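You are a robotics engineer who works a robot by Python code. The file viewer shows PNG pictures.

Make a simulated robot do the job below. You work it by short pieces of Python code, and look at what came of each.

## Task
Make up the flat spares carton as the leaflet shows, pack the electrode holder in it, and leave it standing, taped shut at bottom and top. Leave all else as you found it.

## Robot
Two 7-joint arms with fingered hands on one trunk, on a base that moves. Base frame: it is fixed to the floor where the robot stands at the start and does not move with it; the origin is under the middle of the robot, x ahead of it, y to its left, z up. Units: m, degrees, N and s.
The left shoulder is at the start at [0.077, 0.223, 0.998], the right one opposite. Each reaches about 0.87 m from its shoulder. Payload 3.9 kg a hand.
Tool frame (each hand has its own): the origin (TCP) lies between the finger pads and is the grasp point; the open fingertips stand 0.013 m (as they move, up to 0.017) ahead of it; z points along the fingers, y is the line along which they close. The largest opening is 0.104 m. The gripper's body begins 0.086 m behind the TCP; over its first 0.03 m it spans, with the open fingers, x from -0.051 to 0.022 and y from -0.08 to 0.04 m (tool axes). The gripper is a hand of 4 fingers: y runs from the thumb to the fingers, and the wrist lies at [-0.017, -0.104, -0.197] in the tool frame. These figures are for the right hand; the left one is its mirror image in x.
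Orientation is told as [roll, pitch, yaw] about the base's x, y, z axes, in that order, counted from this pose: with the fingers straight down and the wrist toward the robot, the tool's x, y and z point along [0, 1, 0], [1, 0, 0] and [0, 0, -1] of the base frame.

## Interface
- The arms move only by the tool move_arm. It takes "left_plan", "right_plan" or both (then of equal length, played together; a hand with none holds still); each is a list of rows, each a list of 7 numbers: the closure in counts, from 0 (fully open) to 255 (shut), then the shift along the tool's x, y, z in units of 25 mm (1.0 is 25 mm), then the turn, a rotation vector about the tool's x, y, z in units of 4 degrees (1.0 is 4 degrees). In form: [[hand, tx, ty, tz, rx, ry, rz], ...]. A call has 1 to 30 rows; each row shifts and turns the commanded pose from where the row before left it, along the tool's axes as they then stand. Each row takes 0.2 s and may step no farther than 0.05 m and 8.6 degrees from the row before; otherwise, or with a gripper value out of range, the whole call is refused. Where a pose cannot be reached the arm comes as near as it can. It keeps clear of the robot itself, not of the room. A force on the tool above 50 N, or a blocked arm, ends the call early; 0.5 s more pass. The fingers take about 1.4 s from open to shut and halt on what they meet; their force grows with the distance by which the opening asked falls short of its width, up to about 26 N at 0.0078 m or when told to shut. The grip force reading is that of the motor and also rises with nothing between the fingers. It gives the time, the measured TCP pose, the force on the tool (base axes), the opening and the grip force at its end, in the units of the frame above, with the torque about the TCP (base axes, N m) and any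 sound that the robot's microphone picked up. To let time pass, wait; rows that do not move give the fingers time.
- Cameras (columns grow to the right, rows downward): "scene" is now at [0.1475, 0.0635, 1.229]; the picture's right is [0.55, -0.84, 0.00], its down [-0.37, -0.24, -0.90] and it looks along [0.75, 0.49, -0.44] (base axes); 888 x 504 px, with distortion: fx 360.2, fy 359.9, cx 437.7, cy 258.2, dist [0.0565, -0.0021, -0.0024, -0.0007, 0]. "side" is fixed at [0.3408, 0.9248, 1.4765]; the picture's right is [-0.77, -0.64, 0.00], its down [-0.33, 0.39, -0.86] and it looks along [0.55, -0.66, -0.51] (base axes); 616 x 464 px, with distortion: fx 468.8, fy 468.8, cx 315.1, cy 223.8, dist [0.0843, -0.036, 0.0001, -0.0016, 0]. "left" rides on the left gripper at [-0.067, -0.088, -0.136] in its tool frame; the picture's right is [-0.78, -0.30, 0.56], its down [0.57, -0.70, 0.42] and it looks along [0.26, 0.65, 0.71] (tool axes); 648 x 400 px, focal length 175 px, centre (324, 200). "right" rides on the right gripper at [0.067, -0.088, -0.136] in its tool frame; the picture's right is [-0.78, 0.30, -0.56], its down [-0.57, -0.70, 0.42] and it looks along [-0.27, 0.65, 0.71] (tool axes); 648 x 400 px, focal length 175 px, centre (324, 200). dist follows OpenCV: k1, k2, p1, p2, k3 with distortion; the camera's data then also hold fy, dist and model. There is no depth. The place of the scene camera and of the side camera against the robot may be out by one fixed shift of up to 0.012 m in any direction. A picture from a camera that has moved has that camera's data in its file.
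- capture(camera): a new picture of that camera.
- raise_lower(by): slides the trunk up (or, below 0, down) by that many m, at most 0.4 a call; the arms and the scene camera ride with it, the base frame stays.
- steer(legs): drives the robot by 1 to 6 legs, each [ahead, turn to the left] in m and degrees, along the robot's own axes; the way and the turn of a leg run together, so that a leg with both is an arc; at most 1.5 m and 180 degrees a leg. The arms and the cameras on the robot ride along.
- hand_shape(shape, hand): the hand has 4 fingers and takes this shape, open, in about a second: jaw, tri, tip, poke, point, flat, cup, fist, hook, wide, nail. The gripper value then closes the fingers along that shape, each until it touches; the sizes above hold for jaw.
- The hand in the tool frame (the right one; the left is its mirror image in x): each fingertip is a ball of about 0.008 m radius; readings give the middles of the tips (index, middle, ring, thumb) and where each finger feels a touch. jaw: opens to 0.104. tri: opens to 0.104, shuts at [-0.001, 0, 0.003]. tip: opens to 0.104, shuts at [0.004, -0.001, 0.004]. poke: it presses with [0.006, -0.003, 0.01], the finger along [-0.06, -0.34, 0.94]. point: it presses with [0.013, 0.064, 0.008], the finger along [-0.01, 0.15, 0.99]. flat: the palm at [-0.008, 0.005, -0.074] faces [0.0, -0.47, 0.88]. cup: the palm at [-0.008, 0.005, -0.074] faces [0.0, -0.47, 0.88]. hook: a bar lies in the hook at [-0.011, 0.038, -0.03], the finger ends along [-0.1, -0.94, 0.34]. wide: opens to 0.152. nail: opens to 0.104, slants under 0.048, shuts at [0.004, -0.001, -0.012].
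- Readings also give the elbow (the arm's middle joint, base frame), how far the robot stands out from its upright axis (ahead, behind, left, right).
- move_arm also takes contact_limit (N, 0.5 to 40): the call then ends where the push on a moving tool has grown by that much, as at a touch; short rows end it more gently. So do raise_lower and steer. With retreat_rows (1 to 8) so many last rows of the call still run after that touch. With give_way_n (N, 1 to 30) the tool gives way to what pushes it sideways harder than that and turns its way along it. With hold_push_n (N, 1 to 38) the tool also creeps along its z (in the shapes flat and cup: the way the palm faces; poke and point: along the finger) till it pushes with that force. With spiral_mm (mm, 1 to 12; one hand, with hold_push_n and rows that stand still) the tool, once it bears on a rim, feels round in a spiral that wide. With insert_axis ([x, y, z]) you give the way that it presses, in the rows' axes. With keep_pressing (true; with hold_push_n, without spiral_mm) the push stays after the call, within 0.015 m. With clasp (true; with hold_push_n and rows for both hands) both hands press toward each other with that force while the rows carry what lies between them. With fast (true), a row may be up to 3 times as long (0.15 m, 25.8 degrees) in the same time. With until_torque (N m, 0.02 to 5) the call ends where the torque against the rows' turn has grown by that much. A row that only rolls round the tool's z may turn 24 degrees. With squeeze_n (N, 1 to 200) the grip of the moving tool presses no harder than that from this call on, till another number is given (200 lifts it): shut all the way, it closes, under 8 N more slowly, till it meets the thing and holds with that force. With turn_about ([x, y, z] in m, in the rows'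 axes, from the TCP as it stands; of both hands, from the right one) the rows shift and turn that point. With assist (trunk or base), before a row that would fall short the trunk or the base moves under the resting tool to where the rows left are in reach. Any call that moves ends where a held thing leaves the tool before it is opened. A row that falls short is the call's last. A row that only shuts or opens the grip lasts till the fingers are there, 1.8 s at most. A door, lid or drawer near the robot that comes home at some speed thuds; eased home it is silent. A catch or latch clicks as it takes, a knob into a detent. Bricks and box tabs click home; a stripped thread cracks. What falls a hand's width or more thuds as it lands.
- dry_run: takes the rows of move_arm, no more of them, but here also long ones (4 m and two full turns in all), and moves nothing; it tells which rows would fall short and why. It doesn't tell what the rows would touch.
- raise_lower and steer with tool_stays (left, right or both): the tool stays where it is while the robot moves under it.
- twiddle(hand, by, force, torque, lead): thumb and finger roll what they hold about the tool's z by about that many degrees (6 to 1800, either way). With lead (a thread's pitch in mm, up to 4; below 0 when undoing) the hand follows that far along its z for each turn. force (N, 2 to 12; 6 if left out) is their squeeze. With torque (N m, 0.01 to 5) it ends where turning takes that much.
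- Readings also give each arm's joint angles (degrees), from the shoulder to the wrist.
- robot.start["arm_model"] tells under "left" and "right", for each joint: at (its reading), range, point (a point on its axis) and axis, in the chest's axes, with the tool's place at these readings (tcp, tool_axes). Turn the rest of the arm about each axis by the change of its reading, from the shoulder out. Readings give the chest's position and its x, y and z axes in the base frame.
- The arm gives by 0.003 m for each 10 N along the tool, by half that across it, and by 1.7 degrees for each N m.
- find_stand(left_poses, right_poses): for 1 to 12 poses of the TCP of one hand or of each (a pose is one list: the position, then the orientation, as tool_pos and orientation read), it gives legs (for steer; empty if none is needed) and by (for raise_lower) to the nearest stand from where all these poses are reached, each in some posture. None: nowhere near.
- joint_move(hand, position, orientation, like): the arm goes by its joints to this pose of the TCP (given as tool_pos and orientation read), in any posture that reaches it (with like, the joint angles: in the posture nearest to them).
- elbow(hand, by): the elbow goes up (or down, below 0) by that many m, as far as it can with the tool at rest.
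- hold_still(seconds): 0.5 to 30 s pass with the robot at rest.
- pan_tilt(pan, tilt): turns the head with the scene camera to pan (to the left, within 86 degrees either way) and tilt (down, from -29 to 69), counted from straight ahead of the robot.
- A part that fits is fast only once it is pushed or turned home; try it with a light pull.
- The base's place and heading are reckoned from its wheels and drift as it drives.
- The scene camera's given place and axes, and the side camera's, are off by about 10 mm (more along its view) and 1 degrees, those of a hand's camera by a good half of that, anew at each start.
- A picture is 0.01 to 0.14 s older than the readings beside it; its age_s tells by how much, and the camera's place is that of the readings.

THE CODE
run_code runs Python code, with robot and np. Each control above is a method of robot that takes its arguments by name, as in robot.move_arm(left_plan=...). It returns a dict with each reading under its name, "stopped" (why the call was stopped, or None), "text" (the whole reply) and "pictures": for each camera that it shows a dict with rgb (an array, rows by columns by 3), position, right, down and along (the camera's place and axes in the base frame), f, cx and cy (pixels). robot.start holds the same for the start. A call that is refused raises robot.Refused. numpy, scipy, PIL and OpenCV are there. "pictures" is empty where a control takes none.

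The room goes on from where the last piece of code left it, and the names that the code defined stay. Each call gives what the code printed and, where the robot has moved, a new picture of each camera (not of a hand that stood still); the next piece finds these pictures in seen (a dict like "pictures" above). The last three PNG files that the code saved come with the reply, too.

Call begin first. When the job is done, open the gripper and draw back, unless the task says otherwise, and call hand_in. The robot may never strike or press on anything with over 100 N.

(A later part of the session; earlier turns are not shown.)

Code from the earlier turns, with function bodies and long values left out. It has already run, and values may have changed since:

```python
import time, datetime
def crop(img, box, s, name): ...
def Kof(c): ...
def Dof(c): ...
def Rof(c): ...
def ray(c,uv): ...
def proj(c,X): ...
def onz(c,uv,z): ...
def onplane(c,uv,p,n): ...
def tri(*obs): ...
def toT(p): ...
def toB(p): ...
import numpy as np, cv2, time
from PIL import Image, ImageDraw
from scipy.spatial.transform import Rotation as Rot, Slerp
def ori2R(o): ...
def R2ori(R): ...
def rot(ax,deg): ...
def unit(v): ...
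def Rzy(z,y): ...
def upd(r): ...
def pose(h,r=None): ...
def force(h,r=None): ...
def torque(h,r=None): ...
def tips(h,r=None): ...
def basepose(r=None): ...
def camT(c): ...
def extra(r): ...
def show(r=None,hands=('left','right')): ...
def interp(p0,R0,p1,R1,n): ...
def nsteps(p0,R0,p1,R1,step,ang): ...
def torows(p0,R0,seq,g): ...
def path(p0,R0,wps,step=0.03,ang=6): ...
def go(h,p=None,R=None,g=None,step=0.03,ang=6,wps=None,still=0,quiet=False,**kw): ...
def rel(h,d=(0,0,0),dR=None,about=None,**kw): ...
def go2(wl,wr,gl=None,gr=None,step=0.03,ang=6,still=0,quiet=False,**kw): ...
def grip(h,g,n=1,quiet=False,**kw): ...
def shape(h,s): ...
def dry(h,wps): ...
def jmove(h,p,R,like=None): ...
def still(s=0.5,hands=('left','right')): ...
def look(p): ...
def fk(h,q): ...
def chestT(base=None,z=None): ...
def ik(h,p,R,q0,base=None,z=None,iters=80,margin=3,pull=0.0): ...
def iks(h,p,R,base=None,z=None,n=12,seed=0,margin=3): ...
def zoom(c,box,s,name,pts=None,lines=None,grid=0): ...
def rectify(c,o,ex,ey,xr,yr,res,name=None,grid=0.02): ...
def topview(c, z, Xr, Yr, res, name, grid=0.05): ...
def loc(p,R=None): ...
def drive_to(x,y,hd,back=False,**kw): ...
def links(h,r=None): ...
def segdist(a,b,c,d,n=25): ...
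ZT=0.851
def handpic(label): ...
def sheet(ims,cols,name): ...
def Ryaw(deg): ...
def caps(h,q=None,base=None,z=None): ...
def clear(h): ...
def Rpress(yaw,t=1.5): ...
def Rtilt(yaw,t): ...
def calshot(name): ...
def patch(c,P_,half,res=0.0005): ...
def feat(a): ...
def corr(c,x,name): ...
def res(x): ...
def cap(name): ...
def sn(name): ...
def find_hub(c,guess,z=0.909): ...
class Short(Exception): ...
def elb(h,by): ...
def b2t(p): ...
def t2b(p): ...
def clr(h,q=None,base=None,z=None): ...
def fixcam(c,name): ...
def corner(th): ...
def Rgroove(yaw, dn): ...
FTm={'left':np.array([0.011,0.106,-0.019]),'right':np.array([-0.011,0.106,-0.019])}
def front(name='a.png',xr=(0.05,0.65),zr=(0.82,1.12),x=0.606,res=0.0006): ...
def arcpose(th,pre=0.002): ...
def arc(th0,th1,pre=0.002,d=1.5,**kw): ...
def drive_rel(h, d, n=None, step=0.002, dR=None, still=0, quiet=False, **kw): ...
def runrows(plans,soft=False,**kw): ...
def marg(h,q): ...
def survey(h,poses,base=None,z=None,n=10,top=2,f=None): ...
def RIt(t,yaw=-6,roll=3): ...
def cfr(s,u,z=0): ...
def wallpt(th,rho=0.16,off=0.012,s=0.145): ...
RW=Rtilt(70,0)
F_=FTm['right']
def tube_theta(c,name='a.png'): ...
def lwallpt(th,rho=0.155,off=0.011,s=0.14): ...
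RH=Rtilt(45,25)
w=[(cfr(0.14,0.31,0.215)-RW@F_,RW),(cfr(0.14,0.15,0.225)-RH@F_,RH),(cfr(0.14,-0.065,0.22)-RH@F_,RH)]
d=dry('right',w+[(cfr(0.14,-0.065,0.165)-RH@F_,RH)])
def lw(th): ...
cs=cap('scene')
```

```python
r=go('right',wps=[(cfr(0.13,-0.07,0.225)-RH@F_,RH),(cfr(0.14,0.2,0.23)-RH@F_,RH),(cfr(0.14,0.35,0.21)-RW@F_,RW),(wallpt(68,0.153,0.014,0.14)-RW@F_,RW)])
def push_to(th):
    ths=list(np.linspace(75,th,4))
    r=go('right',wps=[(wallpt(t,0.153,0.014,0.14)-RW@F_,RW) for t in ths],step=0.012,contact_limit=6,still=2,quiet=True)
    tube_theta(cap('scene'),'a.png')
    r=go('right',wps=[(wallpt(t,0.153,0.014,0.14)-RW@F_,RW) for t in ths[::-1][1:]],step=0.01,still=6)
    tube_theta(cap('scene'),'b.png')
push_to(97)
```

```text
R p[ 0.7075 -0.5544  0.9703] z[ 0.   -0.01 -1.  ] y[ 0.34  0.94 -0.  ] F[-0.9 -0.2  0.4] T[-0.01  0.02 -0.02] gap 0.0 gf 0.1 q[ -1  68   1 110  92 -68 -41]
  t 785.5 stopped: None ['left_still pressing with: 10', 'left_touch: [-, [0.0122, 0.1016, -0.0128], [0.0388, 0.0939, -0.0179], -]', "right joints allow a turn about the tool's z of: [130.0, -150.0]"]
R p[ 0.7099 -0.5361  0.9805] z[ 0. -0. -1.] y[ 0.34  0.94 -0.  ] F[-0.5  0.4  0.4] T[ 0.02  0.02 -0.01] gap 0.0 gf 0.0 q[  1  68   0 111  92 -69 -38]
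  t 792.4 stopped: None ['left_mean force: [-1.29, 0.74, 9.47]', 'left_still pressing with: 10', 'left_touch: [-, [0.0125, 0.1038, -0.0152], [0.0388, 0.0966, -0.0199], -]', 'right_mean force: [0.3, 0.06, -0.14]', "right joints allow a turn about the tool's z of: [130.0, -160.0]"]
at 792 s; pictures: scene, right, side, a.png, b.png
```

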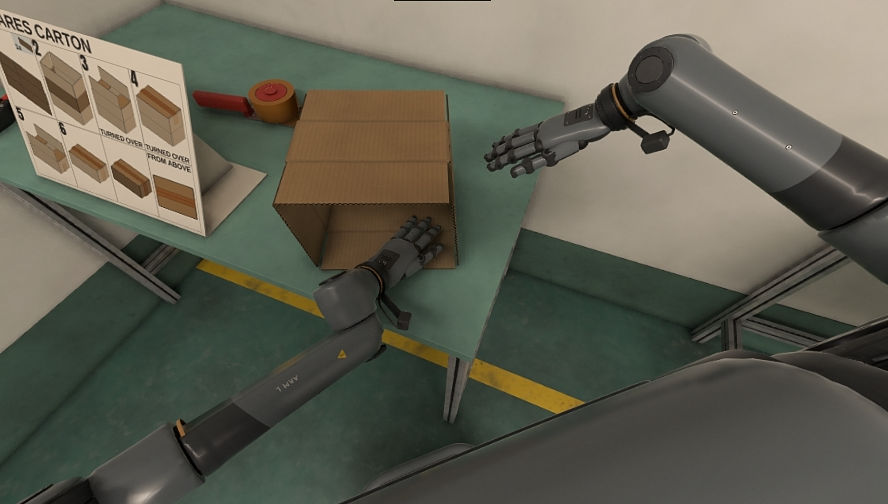

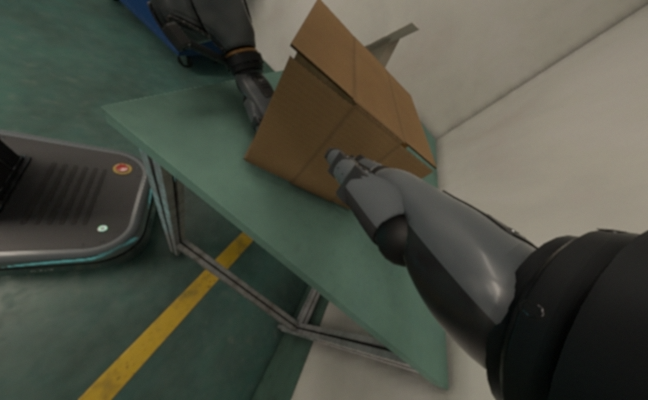

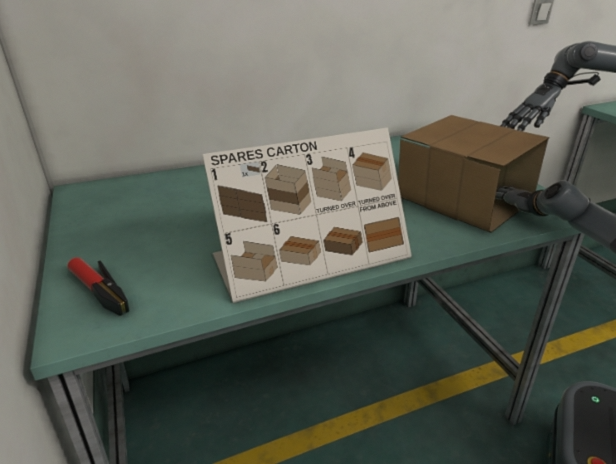

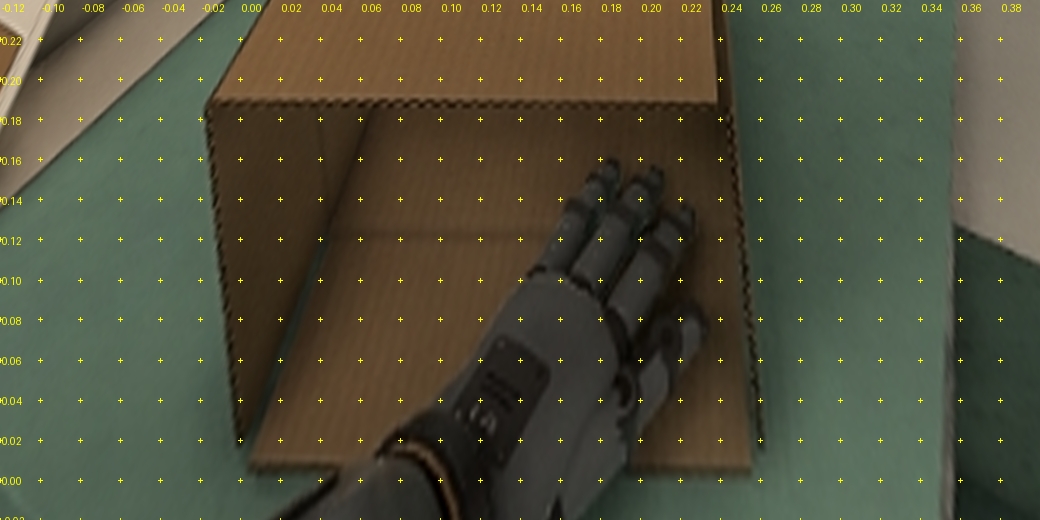

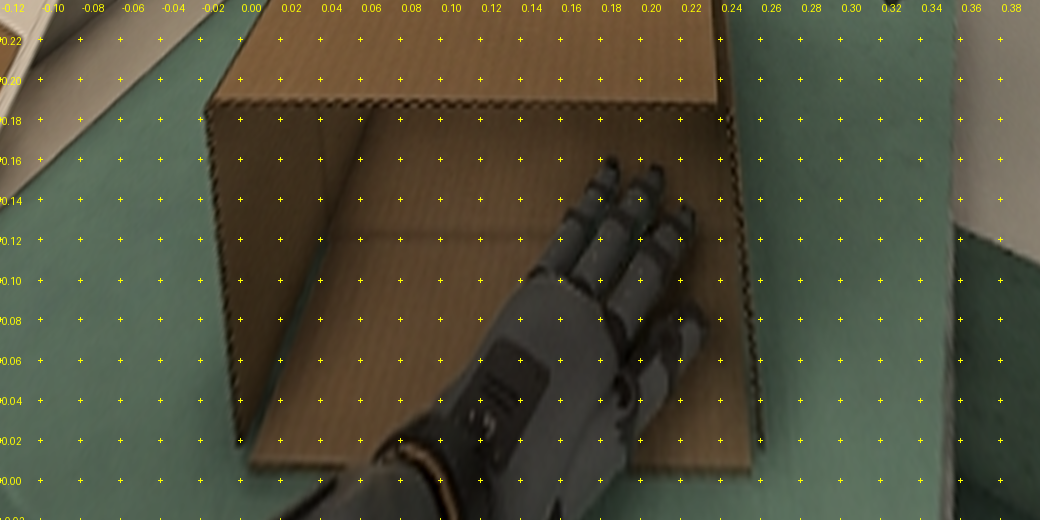

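```python
print(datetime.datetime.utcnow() if hasattr(datetime,'datetime') else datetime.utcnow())
SG={'left':1,'right':-1}
def Rfing(fd,pn):
    # flat hand: finger direction fd, palm normal pn (base axes)
    fd=unit(np.array(fd,float)); pn=np.array(pn,float); pn=unit(pn-fd*(pn@fd))
    y=0.882*fd-0.471*pn; z=0.471*fd+0.882*pn; y=unit(y); z=unit(z-y*(z@y))
    return np.column_stack([np.cross(y,z),y,z])
def clasp_pose(h,C,yaw,pitch,half,tilt=20,off=0.009):
    # C centre; hands on the walls at +-half along the lateral axis; pitch 0 fingers forward, 90 down
    Rz=rot('z',yaw); lat=Rz@[0,SG[h],0]; f=Rz@np.array([np.cos(np.radians(pitch)),0,-np.sin(np.radians(pitch))])
    t=np.radians(tilt); R=Rfing(f*np.cos(t)-lat*np.sin(t),-lat)
    return np.array(C)+lat*(half+off)-R@FTm[h],R
C0=cfr(0.14,0.129,0.091); print(C0)
C1=np.array([0.70,-0.29,ZT+0.14])
for zc in (1.27,1.38):
  for tilt in (20,35):
    for h in ('left','right'):
        ps=[clasp_pose(h,C0,-4,0,0.131,tilt),clasp_pose(h,C0+[-0.02,-0.02,0.09],-4,0,0.131,tilt)]+[clasp_pose(h,C1+[0,0,0.05],0,pt,0.131,tilt) for pt in (20,45,70,90)]+[clasp_pose(h,C1,0,90,0.131,tilt)]
        print(zc,tilt,h,survey(h,ps,z=zc,n=8,top=3))
```

```text
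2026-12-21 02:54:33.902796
[ 0.7697 -0.2585  0.942 ]
1.27 20 left [(12, [39, 51, -80, 87, 40, 37, 106], [64, 49, -54, 90, 116, -71, 122], 0.112, 0.046), (12, [46, 53, -90, 88, 52, 40, 99], [58, 45, -45, 90, 108, -77, 124], 0.112, 0.046), (7, [64, 51, -113, 90, 73, 51, 90], [98, 52, -101, 84, 156, -55, 100], 0.112, 0.046)]
1.27 20 right [(-1, [-24, 24, -5, 118, 108, -19, 3], [-63, 129, 51, 104, 161, -45, 101], 0.486, 0.045), (-1, [-7, 63, -41, 120, 84, 28, 49], [-63, 129, 51, 104, 161, -45, 101], 0.486, 0.045), (-1, [70, 66, -131, 119, 112, 76, 56], [-63, 129, 51, 104, 161, -45, 101], 0.486, 0.045)]
1.27 35 left [(3, [31, -14, 42, 71, 62, -102, -2], [40, 8, 3, 84, 76, -109, 117], 0.072, 0.044), (-1, [49, 47, -91, 66, 26, 59, 125], [115, 51, -144, 117, 84, 33, 169], 0.087, 0.043), (-1, [64, 46, -116, 70, 50, 64, 114], [115, 51, -144, 117, 84, 33, 169], 0.087, 0.043)]
1.27 35 right [(9, [-19, 31, 2, 109, 121, -39, -1], [12, 87, -16, 107, 143, -57, 106], 0.502, 0.052), (3, [-10, -13, 29, 111, 82, -77, 7], [13, 21, 25, 112, 85, -110, 127], 0.502, 0.052), (3, [-5, -19, 35, 112, 77, -83, 6], [13, 21, 25, 112, 85, -109, 127], 0.502, 0.052)]
1.38 20 left [(23, [41, 34, -96, 57, 47, 54, 104], [52, 40, -52, 83, 105, -70, 114], 0.112, 0.046), (22, [37, 33, -87, 55, 37, 52, 108], [64, 46, -69, 82, 121, -60, 109], 0.112, 0.046), (17, [51, 33, -113, 60, 66, 60, 98], [82, 46, -94, 78, 146, -51, 97], 0.112, 0.046)]
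1.38 20 right [(5, [1, 51, -56, 95, 65, 40, 65], [62, 88, -83, 108, 139, -39, 104], 0.486, 0.045), (4, [54, 51, -125, 95, 108, 79, 62], [89, 84, -115, 105, 159, -36, 90], 0.486, 0.045), (4, [-13, -15, 24, 95, 90, -57, -15], [10, 16, 14, 109, 62, -106, 118], 0.486, 0.045)]
1.38 35 left []
1.38 35 right [(20, [-12, 22, 2, 84, 126, -51, -20], [12, 75, -25, 100, 134, -56, 98], 0.502, 0.052), (4, [-5, -9, 33, 87, 88, -76, -11], [9, 12, 25, 102, 73, -108, 110], 0.502, 0.052), (3, [6, -19, 52, 87, 73, -88, -13], [10, 12, 25, 102, 72, -108, 109], 0.502, 0.052)]
at 792 s; pictures: none, as the robot has not moved
```

```python
b0=basepose(); print(b0)
import itertools
for hd,zc,tilt,p0_ in itertools.product((13.9,3),(1.33,1.42),(22,30),(0,-10)):
    bs=[b0[0],b0[1],hd]; o=[]
    for h in ('left','right'):
        ps=[clasp_pose(h,C0,-4,p0_,0.131,tilt),clasp_pose(h,C0+[-0.01,-0.02,0.08],-4,p0_,0.131,tilt)]+[clasp_pose(h,C1+[0.03,0,0.04],0,p0_+pt,0.131,tilt) for pt in (20,45,70,90)]+[clasp_pose(h,C1+[0.03,0,0],0,p0_+90,0.131,tilt)]
        s_=survey(h,ps,base=bs,z=zc,n=8,top=1); o.append(s_[0] if s_ else None)
    print(hd,zc,tilt,p0_,o)
```

```text
[ 0.1415 -0.3106 13.9   ]
13.9 1.33 22 0 [(25, [46, 43, -97, 72, 49, 50, 103], [69, 44, -67, 75, 125, -66, 108], 0.091, 0.045), (10, [-21, 16, 0, 105, 117, -31, -12], [38, 85, -48, 105, 130, -52, 113], 0.488, 0.047)]
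13.9 1.33 22 -10 [(23, [41, 34, -93, 56, 43, 61, 100], [69, 52, -72, 88, 125, -52, 104], 0.111, 0.015), (10, [-18, 10, 5, 94, 126, -43, -33], [19, 86, -30, 114, 119, -45, 114], 0.491, 0.017)]
13.9 1.33 30 0 [(3, [32, -14, 48, 62, 58, -96, -13], [44, 2, 6, 70, 60, -108, 105], 0.064, 0.044), (16, [-18, 22, 1, 100, 121, -40, -12], [20, 78, -26, 101, 129, -59, 109], 0.497, 0.052)]
13.9 1.33 30 -10 [(3, [36, -8, 52, 46, 63, -96, -29], [37, -4, 10, 81, 54, -108, 97], 0.093, 0.017), (16, [-15, 17, 5, 91, 127, -49, -30], [15, 84, -26, 108, 132, -47, 100], 0.499, 0.028)]
13.9 1.42 22 0 [(3, [33, -3, 43, 32, 71, -80, -32], [45, -8, 14, 60, 37, -104, 92], 0.091, 0.046), (18, [6, 47, -62, 83, 59, 46, 73], [49, 79, -71, 96, 138, -44, 100], 0.488, 0.046)]
13.9 1.42 22 -10 [None, (18, [8, 39, -65, 67, 52, 58, 73], [46, 84, -72, 105, 136, -31, 94], 0.49, 0.017)]
13.9 1.42 30 0 [None, (26, [-10, 16, 3, 76, 127, -51, -28], [22, 70, -36, 92, 128, -55, 99], 0.497, 0.052)]
13.9 1.42 30 -10 [None, (27, [-4, 13, 8, 62, 131, -62, -45], [19, 76, -38, 99, 131, -44, 89], 0.499, 0.028)]
3 1.33 22 0 [(18, [27, 55, -76, 80, 40, 46, 103], [54, 60, -54, 89, 120, -65, 113], 0.091, 0.046), (14, [9, 49, -58, 100, 61, 27, 67], [31, 47, -21, 97, 95, -79, 125], 0.488, 0.047)]
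3 1.33 22 -10 [(16, [26, 47, -76, 67, 37, 57, 98], [51, 67, -56, 100, 119, -53, 109], 0.111, 0.015), (13, [12, 44, -62, 89, 51, 40, 69], [24, 53, -22, 107, 92, -68, 122], 0.491, 0.017)]
3 1.33 30 0 [(3, [27, -13, 57, 74, 61, -101, -10], [33, 12, 10, 85, 68, -109, 111], 0.064, 0.044), (19, [-7, 21, -9, 95, 116, -40, -8], [36, 60, -35, 93, 118, -66, 114], 0.497, 0.052)]
3 1.33 30 -10 [(3, [29, -9, 60, 62, 65, -102, -24], [27, 6, 13, 94, 62, -109, 103], 0.093, 0.017), (18, [-5, 16, -5, 85, 123, -49, -28], [35, 68, -40, 102, 121, -53, 106], 0.499, 0.028)]
3 1.42 22 0 [(3, [29, -9, 65, 52, 58, -91, -27], [32, 1, 13, 77, 46, -107, 98], 0.091, 0.046), (23, [15, 38, -69, 75, 52, 41, 78], [33, 50, -36, 89, 101, -66, 115], 0.488, 0.046)]
3 1.42 22 -10 [None, (24, [18, 30, -72, 58, 47, 55, 78], [26, 54, -36, 99, 96, -56, 112], 0.49, 0.017)]
3 1.42 30 0 [(4, [32, 4, 58, 34, 62, -92, -31], [33, 3, 18, 72, 53, -107, 95], 0.064, 0.044), (30, [0, 14, -5, 70, 122, -51, -27], [37, 55, -44, 83, 119, -61, 102], 0.497, 0.052)]
3 1.42 30 -10 [None, (31, [7, 11, 0, 54, 127, -62, -46], [34, 62, -48, 93, 122, -49, 95], 0.499, 0.028)]
at 792 s; pictures: none, as the robot has not moved
```

```python
r=rel('left',(0,0,0.025),step=0.01)
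r=rel('left',(-0.075,0.02,0.03),step=0.02)
r=rel('left',(-0.085,0.03,0.02),step=0.03)
print(tips('left'))
r=rel('right',(0,-0.04,-0.03))
r=upd(robot.raise_lower(by=0.07)); show(r); print(r['chest position'])
TILT=23
for h in ('left','right'):
    print(h,dry(h,[clasp_pose(h,C0+[-0.16*(h=='left'),0,0.03],-4,0,0.185,TILT),clasp_pose(h,C0,-4,0,0.175,TILT),clasp_pose(h,C0,-4,0,0.131,TILT),clasp_pose(h,C0+[-0.01,-0.02,0.08],-4,0,0.131,TILT)]+[clasp_pose(h,C1+[0.03,0,0.04],0,pt,0.131,TILT) for pt in (20,45,70,90)]+[clasp_pose(h,C1+[0.03,0,0],0,90,0.131,TILT)]))
```

```text
L p[ 0.6483 -0.2921  0.8234] z[ 0.22 -0.2  -0.96] y[ 0.84 -0.46  0.29] F[-0.8 -0.6  0.1] T[-0.01 -0.01 -0.02] gap 0.0959 gf 0.1 q[ 27  26 -69  94   0 -33  48]
  t 793.9 stopped: None ["left joints allow a turn about the tool's z of: [190.0, -60.0]"]
L p[ 0.5711 -0.2718  0.8544] z[ 0.22 -0.2  -0.96] y[ 0.84 -0.46  0.29] F[-0.2 -0.1 -0.7] T[ 0.   -0.02 -0.02] gap 0.0959 gf 0.1 q[ 18  37 -69 114  -6 -38  50]
  t 795.3 stopped: None ["left joints allow a turn about the tool's z of: [170.0, -80.0]"]
L p[ 0.4887 -0.2422  0.8725] z[ 0.22 -0.2  -0.96] y[ 0.84 -0.46  0.29] F[0.4 0.1 1. ] T[ 0.    0.04 -0.05] gap 0.0959 gf 0.0 q[  5  49 -68 128 -15 -39  51]
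  t 796.6 stopped: None ["left joints allow a turn about the tool's z of: [170.0, -90.0]"]
[[ 0.5548 -0.2955  0.9242]
 [ 0.5785 -0.2778  0.9206]
 [ 0.5846 -0.2486  0.9209]
 [ 0.5042 -0.2939  0.936 ]]
R p[ 0.7095 -0.5786  0.9515] z[ 0. -0. -1.] y[ 0.34  0.94 -0.  ] F[-0.3 -0.2 -0.2] T[ 0.   -0.01  0.01] gap 0.0 gf 0.1 q[ -3  67   2 106  94 -68 -47]
  t 798.1 stopped: None ["right joints allow a turn about the tool's z of: [140.0, -150.0]"]
L p[ 0.4868 -0.2424  0.9418] z[ 0.22 -0.2  -0.95] y[ 0.84 -0.46  0.29] F[ 0.3 -0.8  0. ] T[ 0.01 -0.01 -0.02] gap 0.0959 gf 0.1 q[  6  49 -69 128 -15 -39  52]
R p[ 0.7099 -0.5773  1.0208] z[ 0. -0. -1.] y[ 0.34  0.94 -0.  ] F[-0.1  0.6  0.2] T[-0.02  0.    0.01] gap 0.0 gf 0.0 q[ -3  68   2 106  94 -68 -47]
[0.1413, -0.3123, 1.3399]
left every row is in reach
left fingertips at the last pose, as now bent (base frame): [[0.759, -0.146, 1.003], [0.731, -0.15, 0.992], [0.703, -0.146, 1.001], [0.784, -0.126, 1.044]]
right every row is in reach
right fingertips at the last pose, as now bent (base frame): [[0.758, -0.435, 1.002], [0.73, -0.43, 0.993], [0.702, -0.435, 1.001], [0.782, -0.454, 1.044]]
at 799 s; pictures: scene, right, left, side
```

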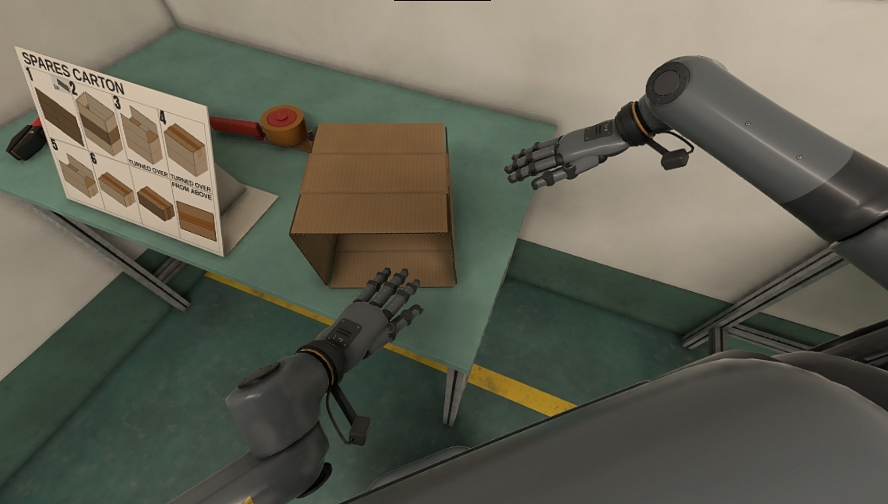

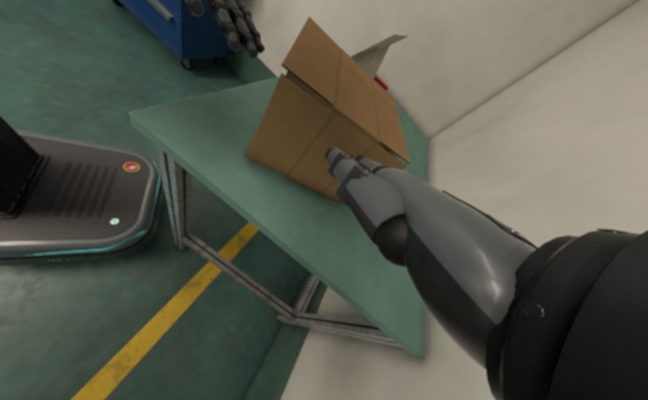

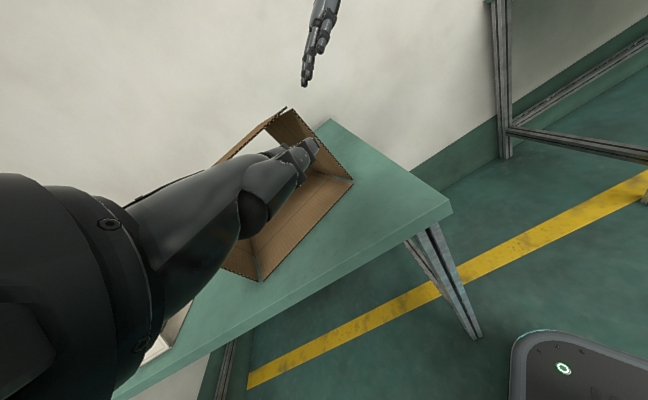

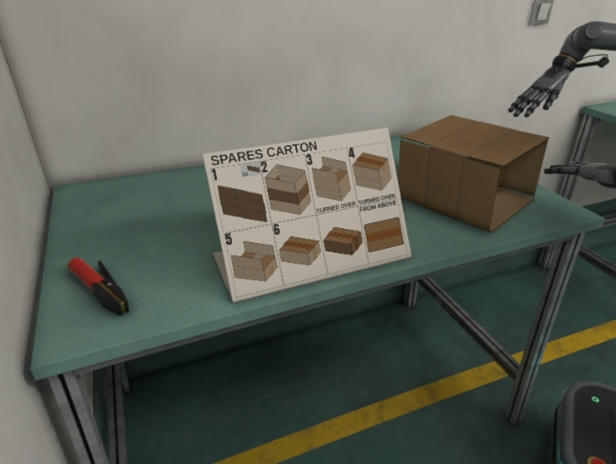

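```python
wl=[clasp_pose('left',C0+[-0.2,0,0.04],-4,0,0.185,TILT),clasp_pose('left',C0+[0,0,0.0],-4,0,0.17,TILT)]
wr=[clasp_pose('right',C0+[0,0,0.04],-4,0,0.22,TILT),clasp_pose('right',C0,-4,0,0.16,TILT)]
r=go2(wl,wr)
print(tips('left'),tips('right'),clr('left'),clr('right'))
def boxlines(C,R,L=0.260,W=0.180,H=0.102,top=(0,0,0,0),bot=(0,0,0,0),skew=0,F=0.089):
    # box axes: x along the seam, y across, z up; C = centre of the wall section; flap angles inward (+x,-x,+y,-y)
    k=np.tan(np.radians(skew)); T=lambda v:np.array(C)+R@np.array([v[0]+k*v[1],v[1],v[2]])
    ls=[]; cs_=[(L/2,W/2),(-L/2,W/2),(-L/2,-W/2),(L/2,-W/2)]
    for i in range(4):
        a,b=cs_[i],cs_[(i+1)%4]
        for z in (-H/2,H/2): ls.append((T((*a,z)),T((*b,z))))
        ls.append((T((*a,-H/2)),T((*a,H/2))))
    for sg,an in ((1,top),(-1,bot)):
        if an is None: continue
        for (n,hw,d),a in zip((((1,0),W/2-0.004,L/2),((-1,0),W/2-0.004,L/2),((0,1),L/2-0.004,W/2),((0,-1),L/2-0.004,W/2)),an):
            n=np.array([*n,0.]); t=np.array([-n[1],n[0],0]); o=n*d+[0,0,sg*H/2]; e=F*(-n*np.sin(np.radians(a))+np.array([0,0,sg])*np.cos(np.radians(a)))
            q=[o+t*hw,o+t*hw+e,o-t*hw+e,o-t*hw]
            for i in range(3): ls.append((T(q[i]),T(q[i+1])))
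    return ls
def overlay(c,ls,box=None,s=3,name='a.png',pts=(),pad=30):
    P_=np.array([p for l in ls for p in l]); uv=proj(c,P_); H_,W_=c['rgb'].shape[:2]
    if box is None: box=(max(0,int(uv[:,0].min()-pad)),max(0,int(uv[:,1].min()-pad)),min(W_,int(uv[:,0].max()+pad)),min(H_,int(uv[:,1].max()+pad)))
    im=Image.fromarray(c['rgb']).crop(box); im=im.resize((int(im.width*s),int(im.height*s)),Image.BICUBIC); d=ImageDraw.Draw(im)
    f=lambda X:[((u+0.5-box[0])*s,(v+0.5-box[1])*s) for u,v in proj(c,X)]
    for a,b in ls: d.line(f(np.linspace(a,b,6)),fill=(0,255,255),width=1)
    for p in pts:
        (u,v),=f([p]); d.ellipse((u-3,v-3,u+3,v+3),outline=(255,255,0))
    if name: im.save(name)
    return im
Rb=rot('z',-4)@np.array([[0,0,-1],[1,0,0],[0,-1,0.]]); print(np.linalg.det(Rb))
ls=boxlines(C0+[0,0.009,0],Rb,skew=-5.8)
overlay(cap('scene'),ls,s=4,name='a.png',pad=50); overlay(cap('side'),ls,s=4,name='b.png')
```

```text
L p[ 0.6769 -0.1003  0.9541] z[ 0.02 -1.   -0.01] y[ 1.    0.02 -0.01] F[0.3 0.2 0.7] T[ 0.02 -0.03  0.  ] gap 0.0959 gf 0.1 q[ 38  41 -84  59  29  54 117]
R p[ 0.6561 -0.3919  0.9542] z[ 0.16  0.99 -0.  ] y[ 0.99 -0.16 -0.  ] F[0.  0.5 0.6] T[ 0.01 -0.01  0.  ] gap 0.0 gf 0.2 q[-22  20   2 102 124 -35 -16]
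  t 805.4 stopped: None ["left joints allow a turn about the tool's z of: [20.0, -50.0]", "right joints allow a turn about the tool's z of: [200.0, -110.0]"]
[[ 0.7715 -0.0743  0.9704]
 [ 0.7821 -0.0791  0.9429]
 [ 0.7736 -0.0743  0.9148]
 [ 0.7314 -0.0525  0.9952]] [[ 0.7473 -0.431   0.9706]
 [ 0.7558 -0.4277  0.9428]
 [ 0.7477 -0.4316  0.915 ]
 [ 0.7046 -0.4477  0.995 ]] ('palm', 0.074, 0.643, 'hand', 0.053) ('palm', 0.519, 0.456, 'palm', 0.054)
1.0000000000000002
at 805 s; pictures: scene, right, left, side, a.png, b.png
```

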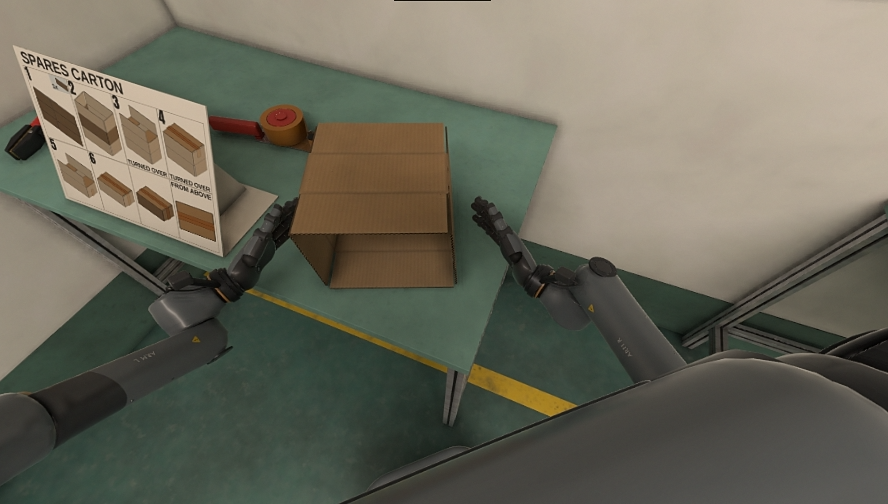

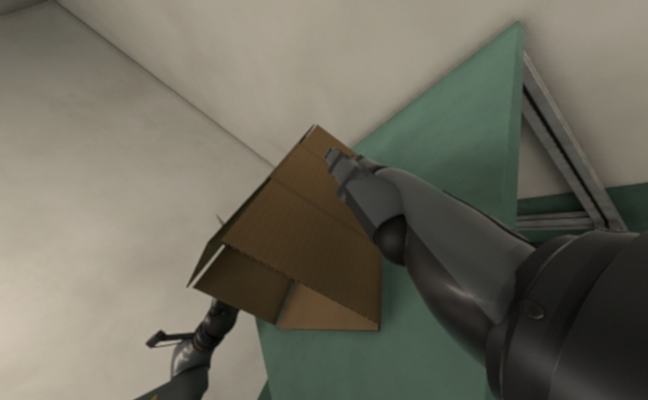

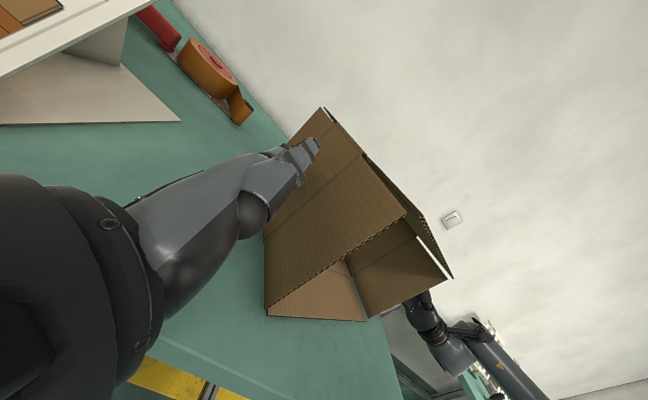

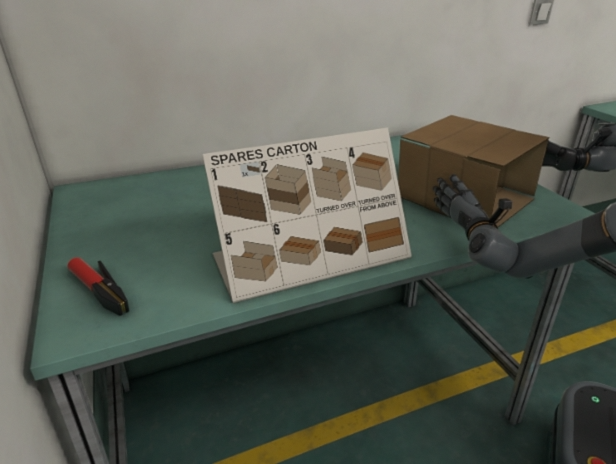

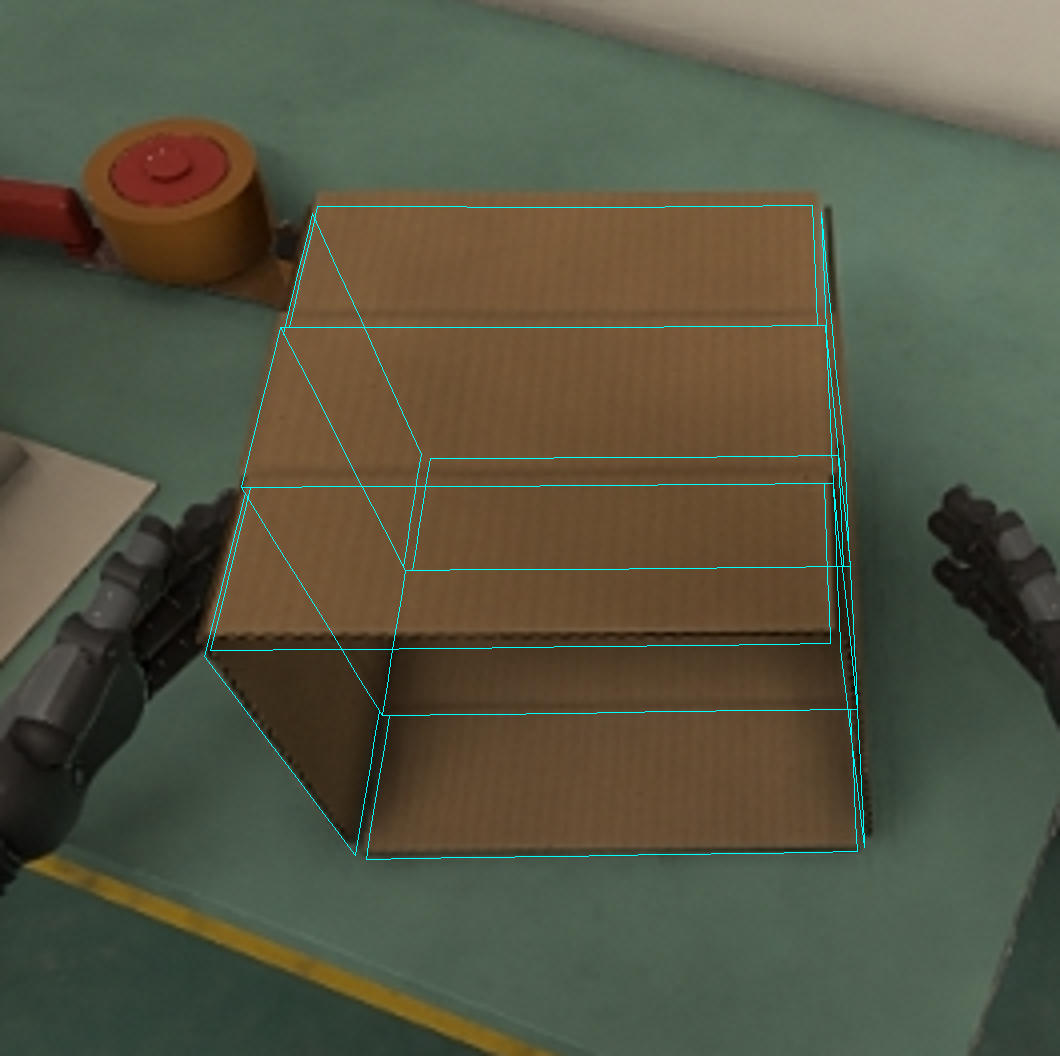

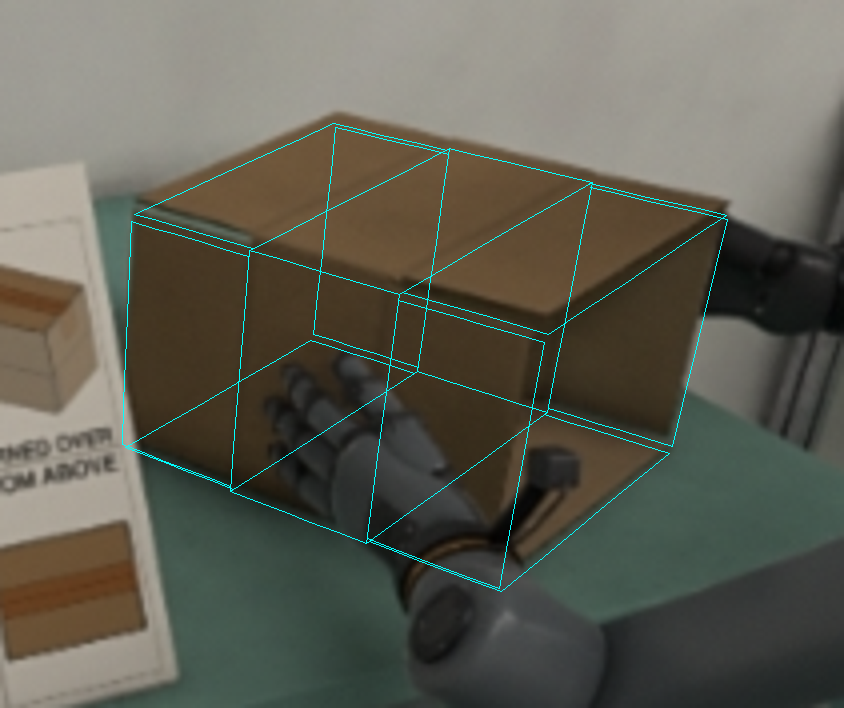

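```python
Cc=C0+[0.006,0.008,0.002]
r=go2([clasp_pose('left',Cc,-4,0,0.133,TILT)],[clasp_pose('right',Cc,-4,0,0.133,TILT)],step=0.008,contact_limit=4)
r=upd(robot.move_arm(left_plan=[[0]*7]*8,right_plan=[[0]*7]*8,hold_push_n=5,clasp=True)); show(r)
print(r['text'][:200]); print(tips('left'),tips('right'))
overlay(cap('scene'),boxlines(Cc,Rb,W=0.184),s=4,name='a.png',pad=50)
```

```text
L p[ 0.681  -0.1296  0.9531] z[ 0.02 -1.    0.  ] y[1.   0.02 0.  ] F[0.5 1.1 1.2] T[ 0.   -0.02  0.03] gap 0.0959 gf 0.1 q[ 38  39 -82  61  29  51 115]
R p[ 0.6641 -0.3557  0.9552] z[ 0.16  0.99 -0.  ] y[ 0.99 -0.16  0.  ] F[ 1.  -0.4  0.7] T[-0.04  0.    0.04] gap 0.0 gf 0.1 q[-19  19  -2 102 122 -31 -15]
  t 807.2 stopped: None ["left joints allow a turn about the tool's z of: [30.0, -60.0]", "right joints allow a turn about the tool's z of: [200.0, -150.0]"]
L p[ 0.68   -0.1363  0.9541] z[ 0.03 -1.    0.  ] y[1.   0.03 0.01] F[ 0.7  3.3 -0.5] T[-0.01 -0.06  0.41] gap 0.0 gf 0.1 q[ 37  39 -82  63  30  49 114]
R p[ 0.6652 -0.3495  0.9551] z[ 0.18  0.98 -0.01] y[ 0.98 -0.18  0.  ] F[ 0.1 -5.   1.3] T[-0.07  0.02 -0.47] gap 0.0 gf 0.1 q[-19  18  -3 103 121 -29 -15]
  t 809.3 stopped: None ['left_mean force: [0.21, 2.35, 0.14]', 'left_touch: [[-0.0171, 0.0951, -0.017], [0.0107, 0.1059, -0.0147], -, -]', 'right_mean force: [-0.46, -2.64, 0.0]', 'right_touch: [-, [-0.0102, 0.1069, -0.0163], [-0.0389, 0.0968, -0.0182], -]', "left joints allow a turn about the tool's z of: [30.0, -60.0]", "right joints allow a turn about the tool's z of: [200.0, -160.0]"]
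time_s: 809.3
left_tool_pos: [0.68, -0.1363, 0.9541]
left_orientation: [-90.2, -0.3, 2.0]
left_wrist_force: [0.7, 3.3, -0.5]
left_mean force: [0.21, 2.35, 0.14]
left_torque: [-0.01, -0.06, 0.41]
left_
[[ 0.7738 -0.1099  0.9702]
 [ 0.7852 -0.1122  0.9435]
 [ 0.7767 -0.1091  0.9155]
 [ 0.7333 -0.0873  0.9953]] [[ 0.7557 -0.3899  0.9718]
 [ 0.7679 -0.3892  0.9442]
 [ 0.7566 -0.3918  0.9168]
 [ 0.7128 -0.4058  0.9962]]
at 809 s; pictures: scene, right, left, side, a.png
```

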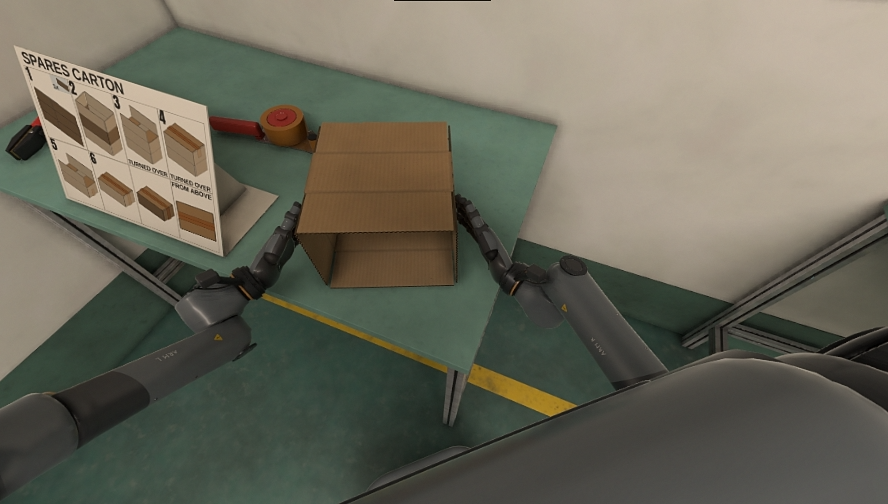

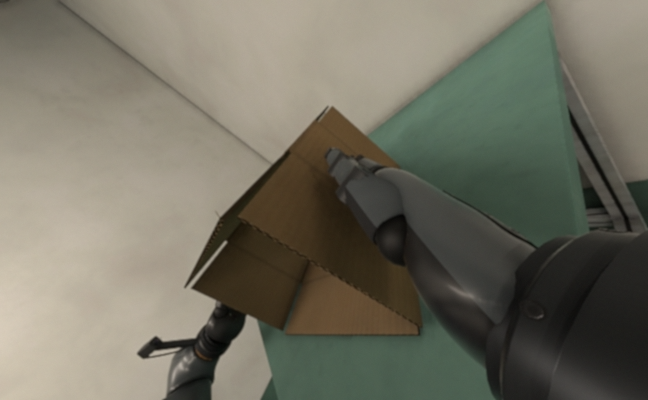

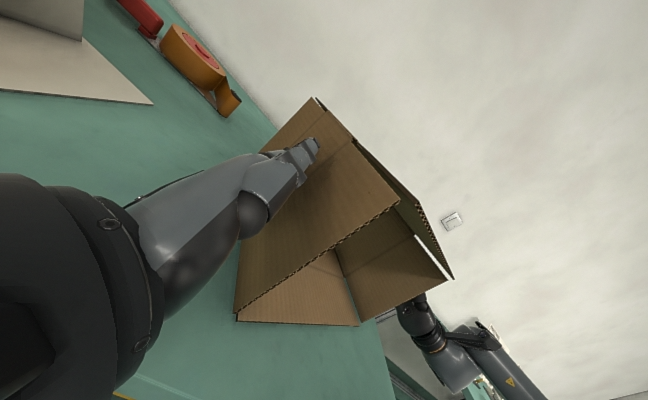

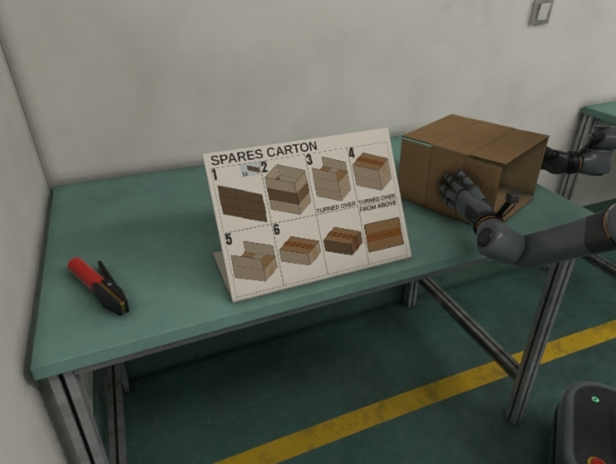

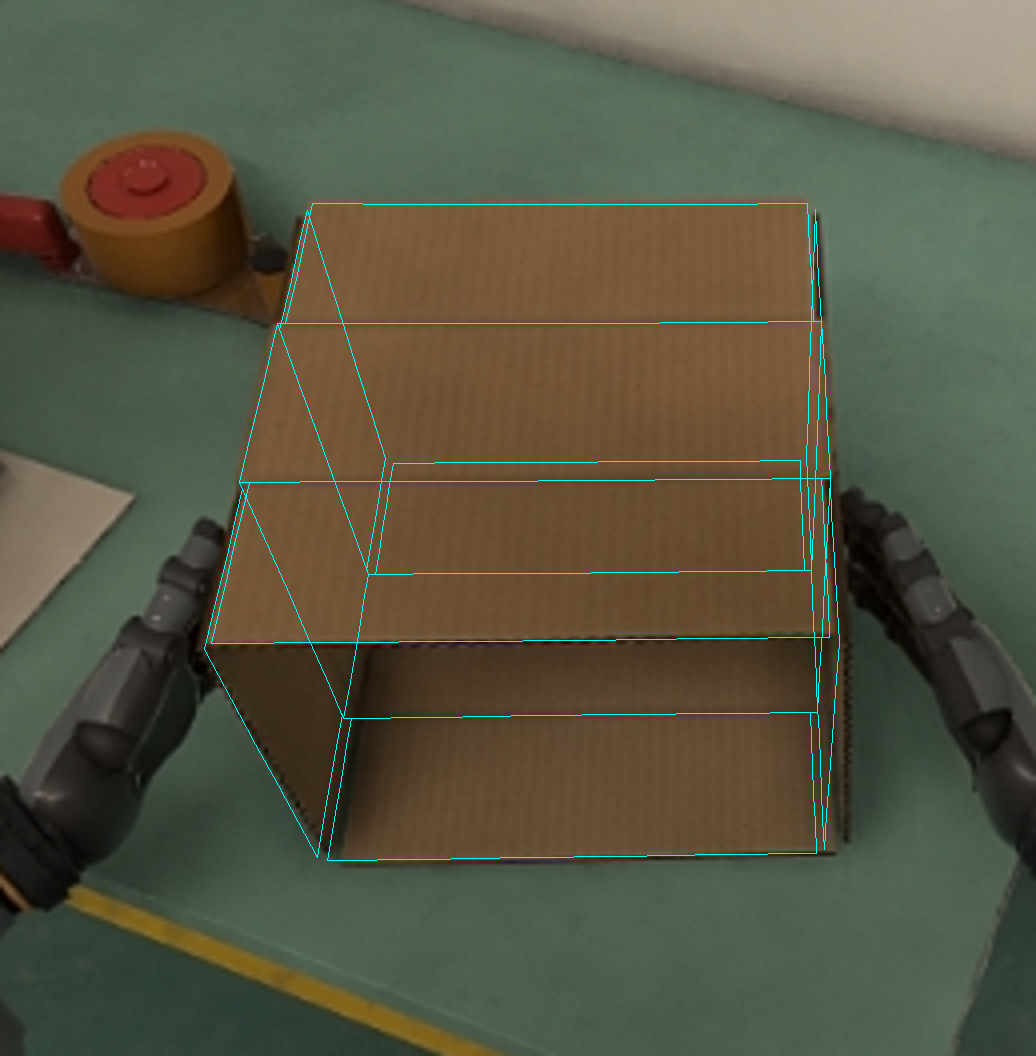

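```python
def carry(C,wps,F=6,step=0.02,ang=5,g=0,still=2,dryrun=False,**kw):
    # wps: list of (centre, rotation from the present attitude)
    (pl,Rl_),(pr,Rr_)=pose('left'),pose('right'); C=np.array(C,float)
    seq=[]; c0,Q0=C,np.eye(3)
    for c1,Q1 in wps:
        c1=np.array(c1,float); w=Rot.from_matrix(Q1@Q0.T).as_rotvec()
        n=int(max(1,np.ceil(np.linalg.norm(c1-c0)/step),np.ceil(np.degrees(np.linalg.norm(w))/ang)))
        for i in range(1,n+1): seq.append((c0+(c1-c0)*i/n,Rot.from_rotvec(w*i/n).as_matrix()@Q0))
        c0,Q0=c1,Q1
    if dryrun:
        return [dry(h,[(c+Q@(p-C),Q@R) for c,Q in seq[1::2]+seq[-1:]]) for h,p,R in (('left',pl,Rl_),('right',pr,Rr_))]
    plans={}
    for h,R in (('left',Rl_),('right',Rr_)):
        rows=[]; c0,Q0=C,np.eye(3)
        for c,Q in seq:
            Rt=Q0@R; rows.append([g,*(Rt.T@(c-c0)/0.025),*(np.degrees(Rt.T@Rot.from_matrix(Q@Q0.T).as_rotvec())/4)]); c0,Q0=c,Q
        plans[h+'_plan']=[[float(x) for x in r_] for r_ in rows]+[[g,0,0,0,0,0,0]]*still
    assert len(plans['left_plan'])<=30,len(plans['left_plan'])
    r=upd(robot.move_arm(**plans,hold_push_n=F,clasp=True,turn_about=[float(x) for x in Rr_.T@(C-pr)],**kw)); show(r); return r
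def midtips(): return (tips('left')[1]+tips('right')[1])/2
Cm=midtips(); print(Cm)
r=carry(Cm,[(Cm+[0,0,0.02],np.eye(3)),(Cm+[-0.02,-0.02,0.08],np.eye(3))],F=6,step=0.01)
print(tips('left'),tips('right'))
overlay(cap('scene'),boxlines(midtips(),Rb,W=0.184),s=4,name='a.png',pad=50)
```

```text
[ 0.7766 -0.2507  0.9438]
L p[ 0.6609 -0.156   1.0344] z[ 0.05 -1.   -0.  ] y[ 1.    0.05 -0.  ] F[0.2 7.5 0.1] T[0.07 0.05 0.71] gap 0.0962 gf 0.0 q[ 33  52 -73  90  30  34 112]
R p[ 0.6455 -0.3697  1.0356] z[ 0.19  0.98 -0.  ] y[ 0.98 -0.19 -0.  ] F[-0.5 -6.9 -0.8] T[-0.05  0.02 -0.72] gap 0.0963 gf 0.0 q[-27  31  -4 121 117 -17   0]
  t 812.2 stopped: None ['left_mean force: [0.35, 6.62, -0.36]', 'left_touch: [-, [0.0105, 0.1052, -0.0147], -, -]', 'right_mean force: [-0.06, -6.87, -0.79]', 'right_touch: [-, [-0.0108, 0.1053, -0.0136], -, -]', "left joints allow a turn about the tool's z of: [70.0, -60.0]", "right joints allow a turn about the tool's z of: [190.0, -180.0]"]
[[ 0.7549 -0.127   1.0501]
 [ 0.7653 -0.1313  1.023 ]
 [ 0.757  -0.1277  0.9952]
 [ 0.714  -0.1065  1.0754]] [[ 0.7344 -0.4105  1.0517]
 [ 0.7457 -0.409   1.025 ]
 [ 0.7366 -0.4116  0.9961]
 [ 0.6926 -0.4266  1.0765]]
at 812 s; pictures: scene, right, left, side, a.png
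```

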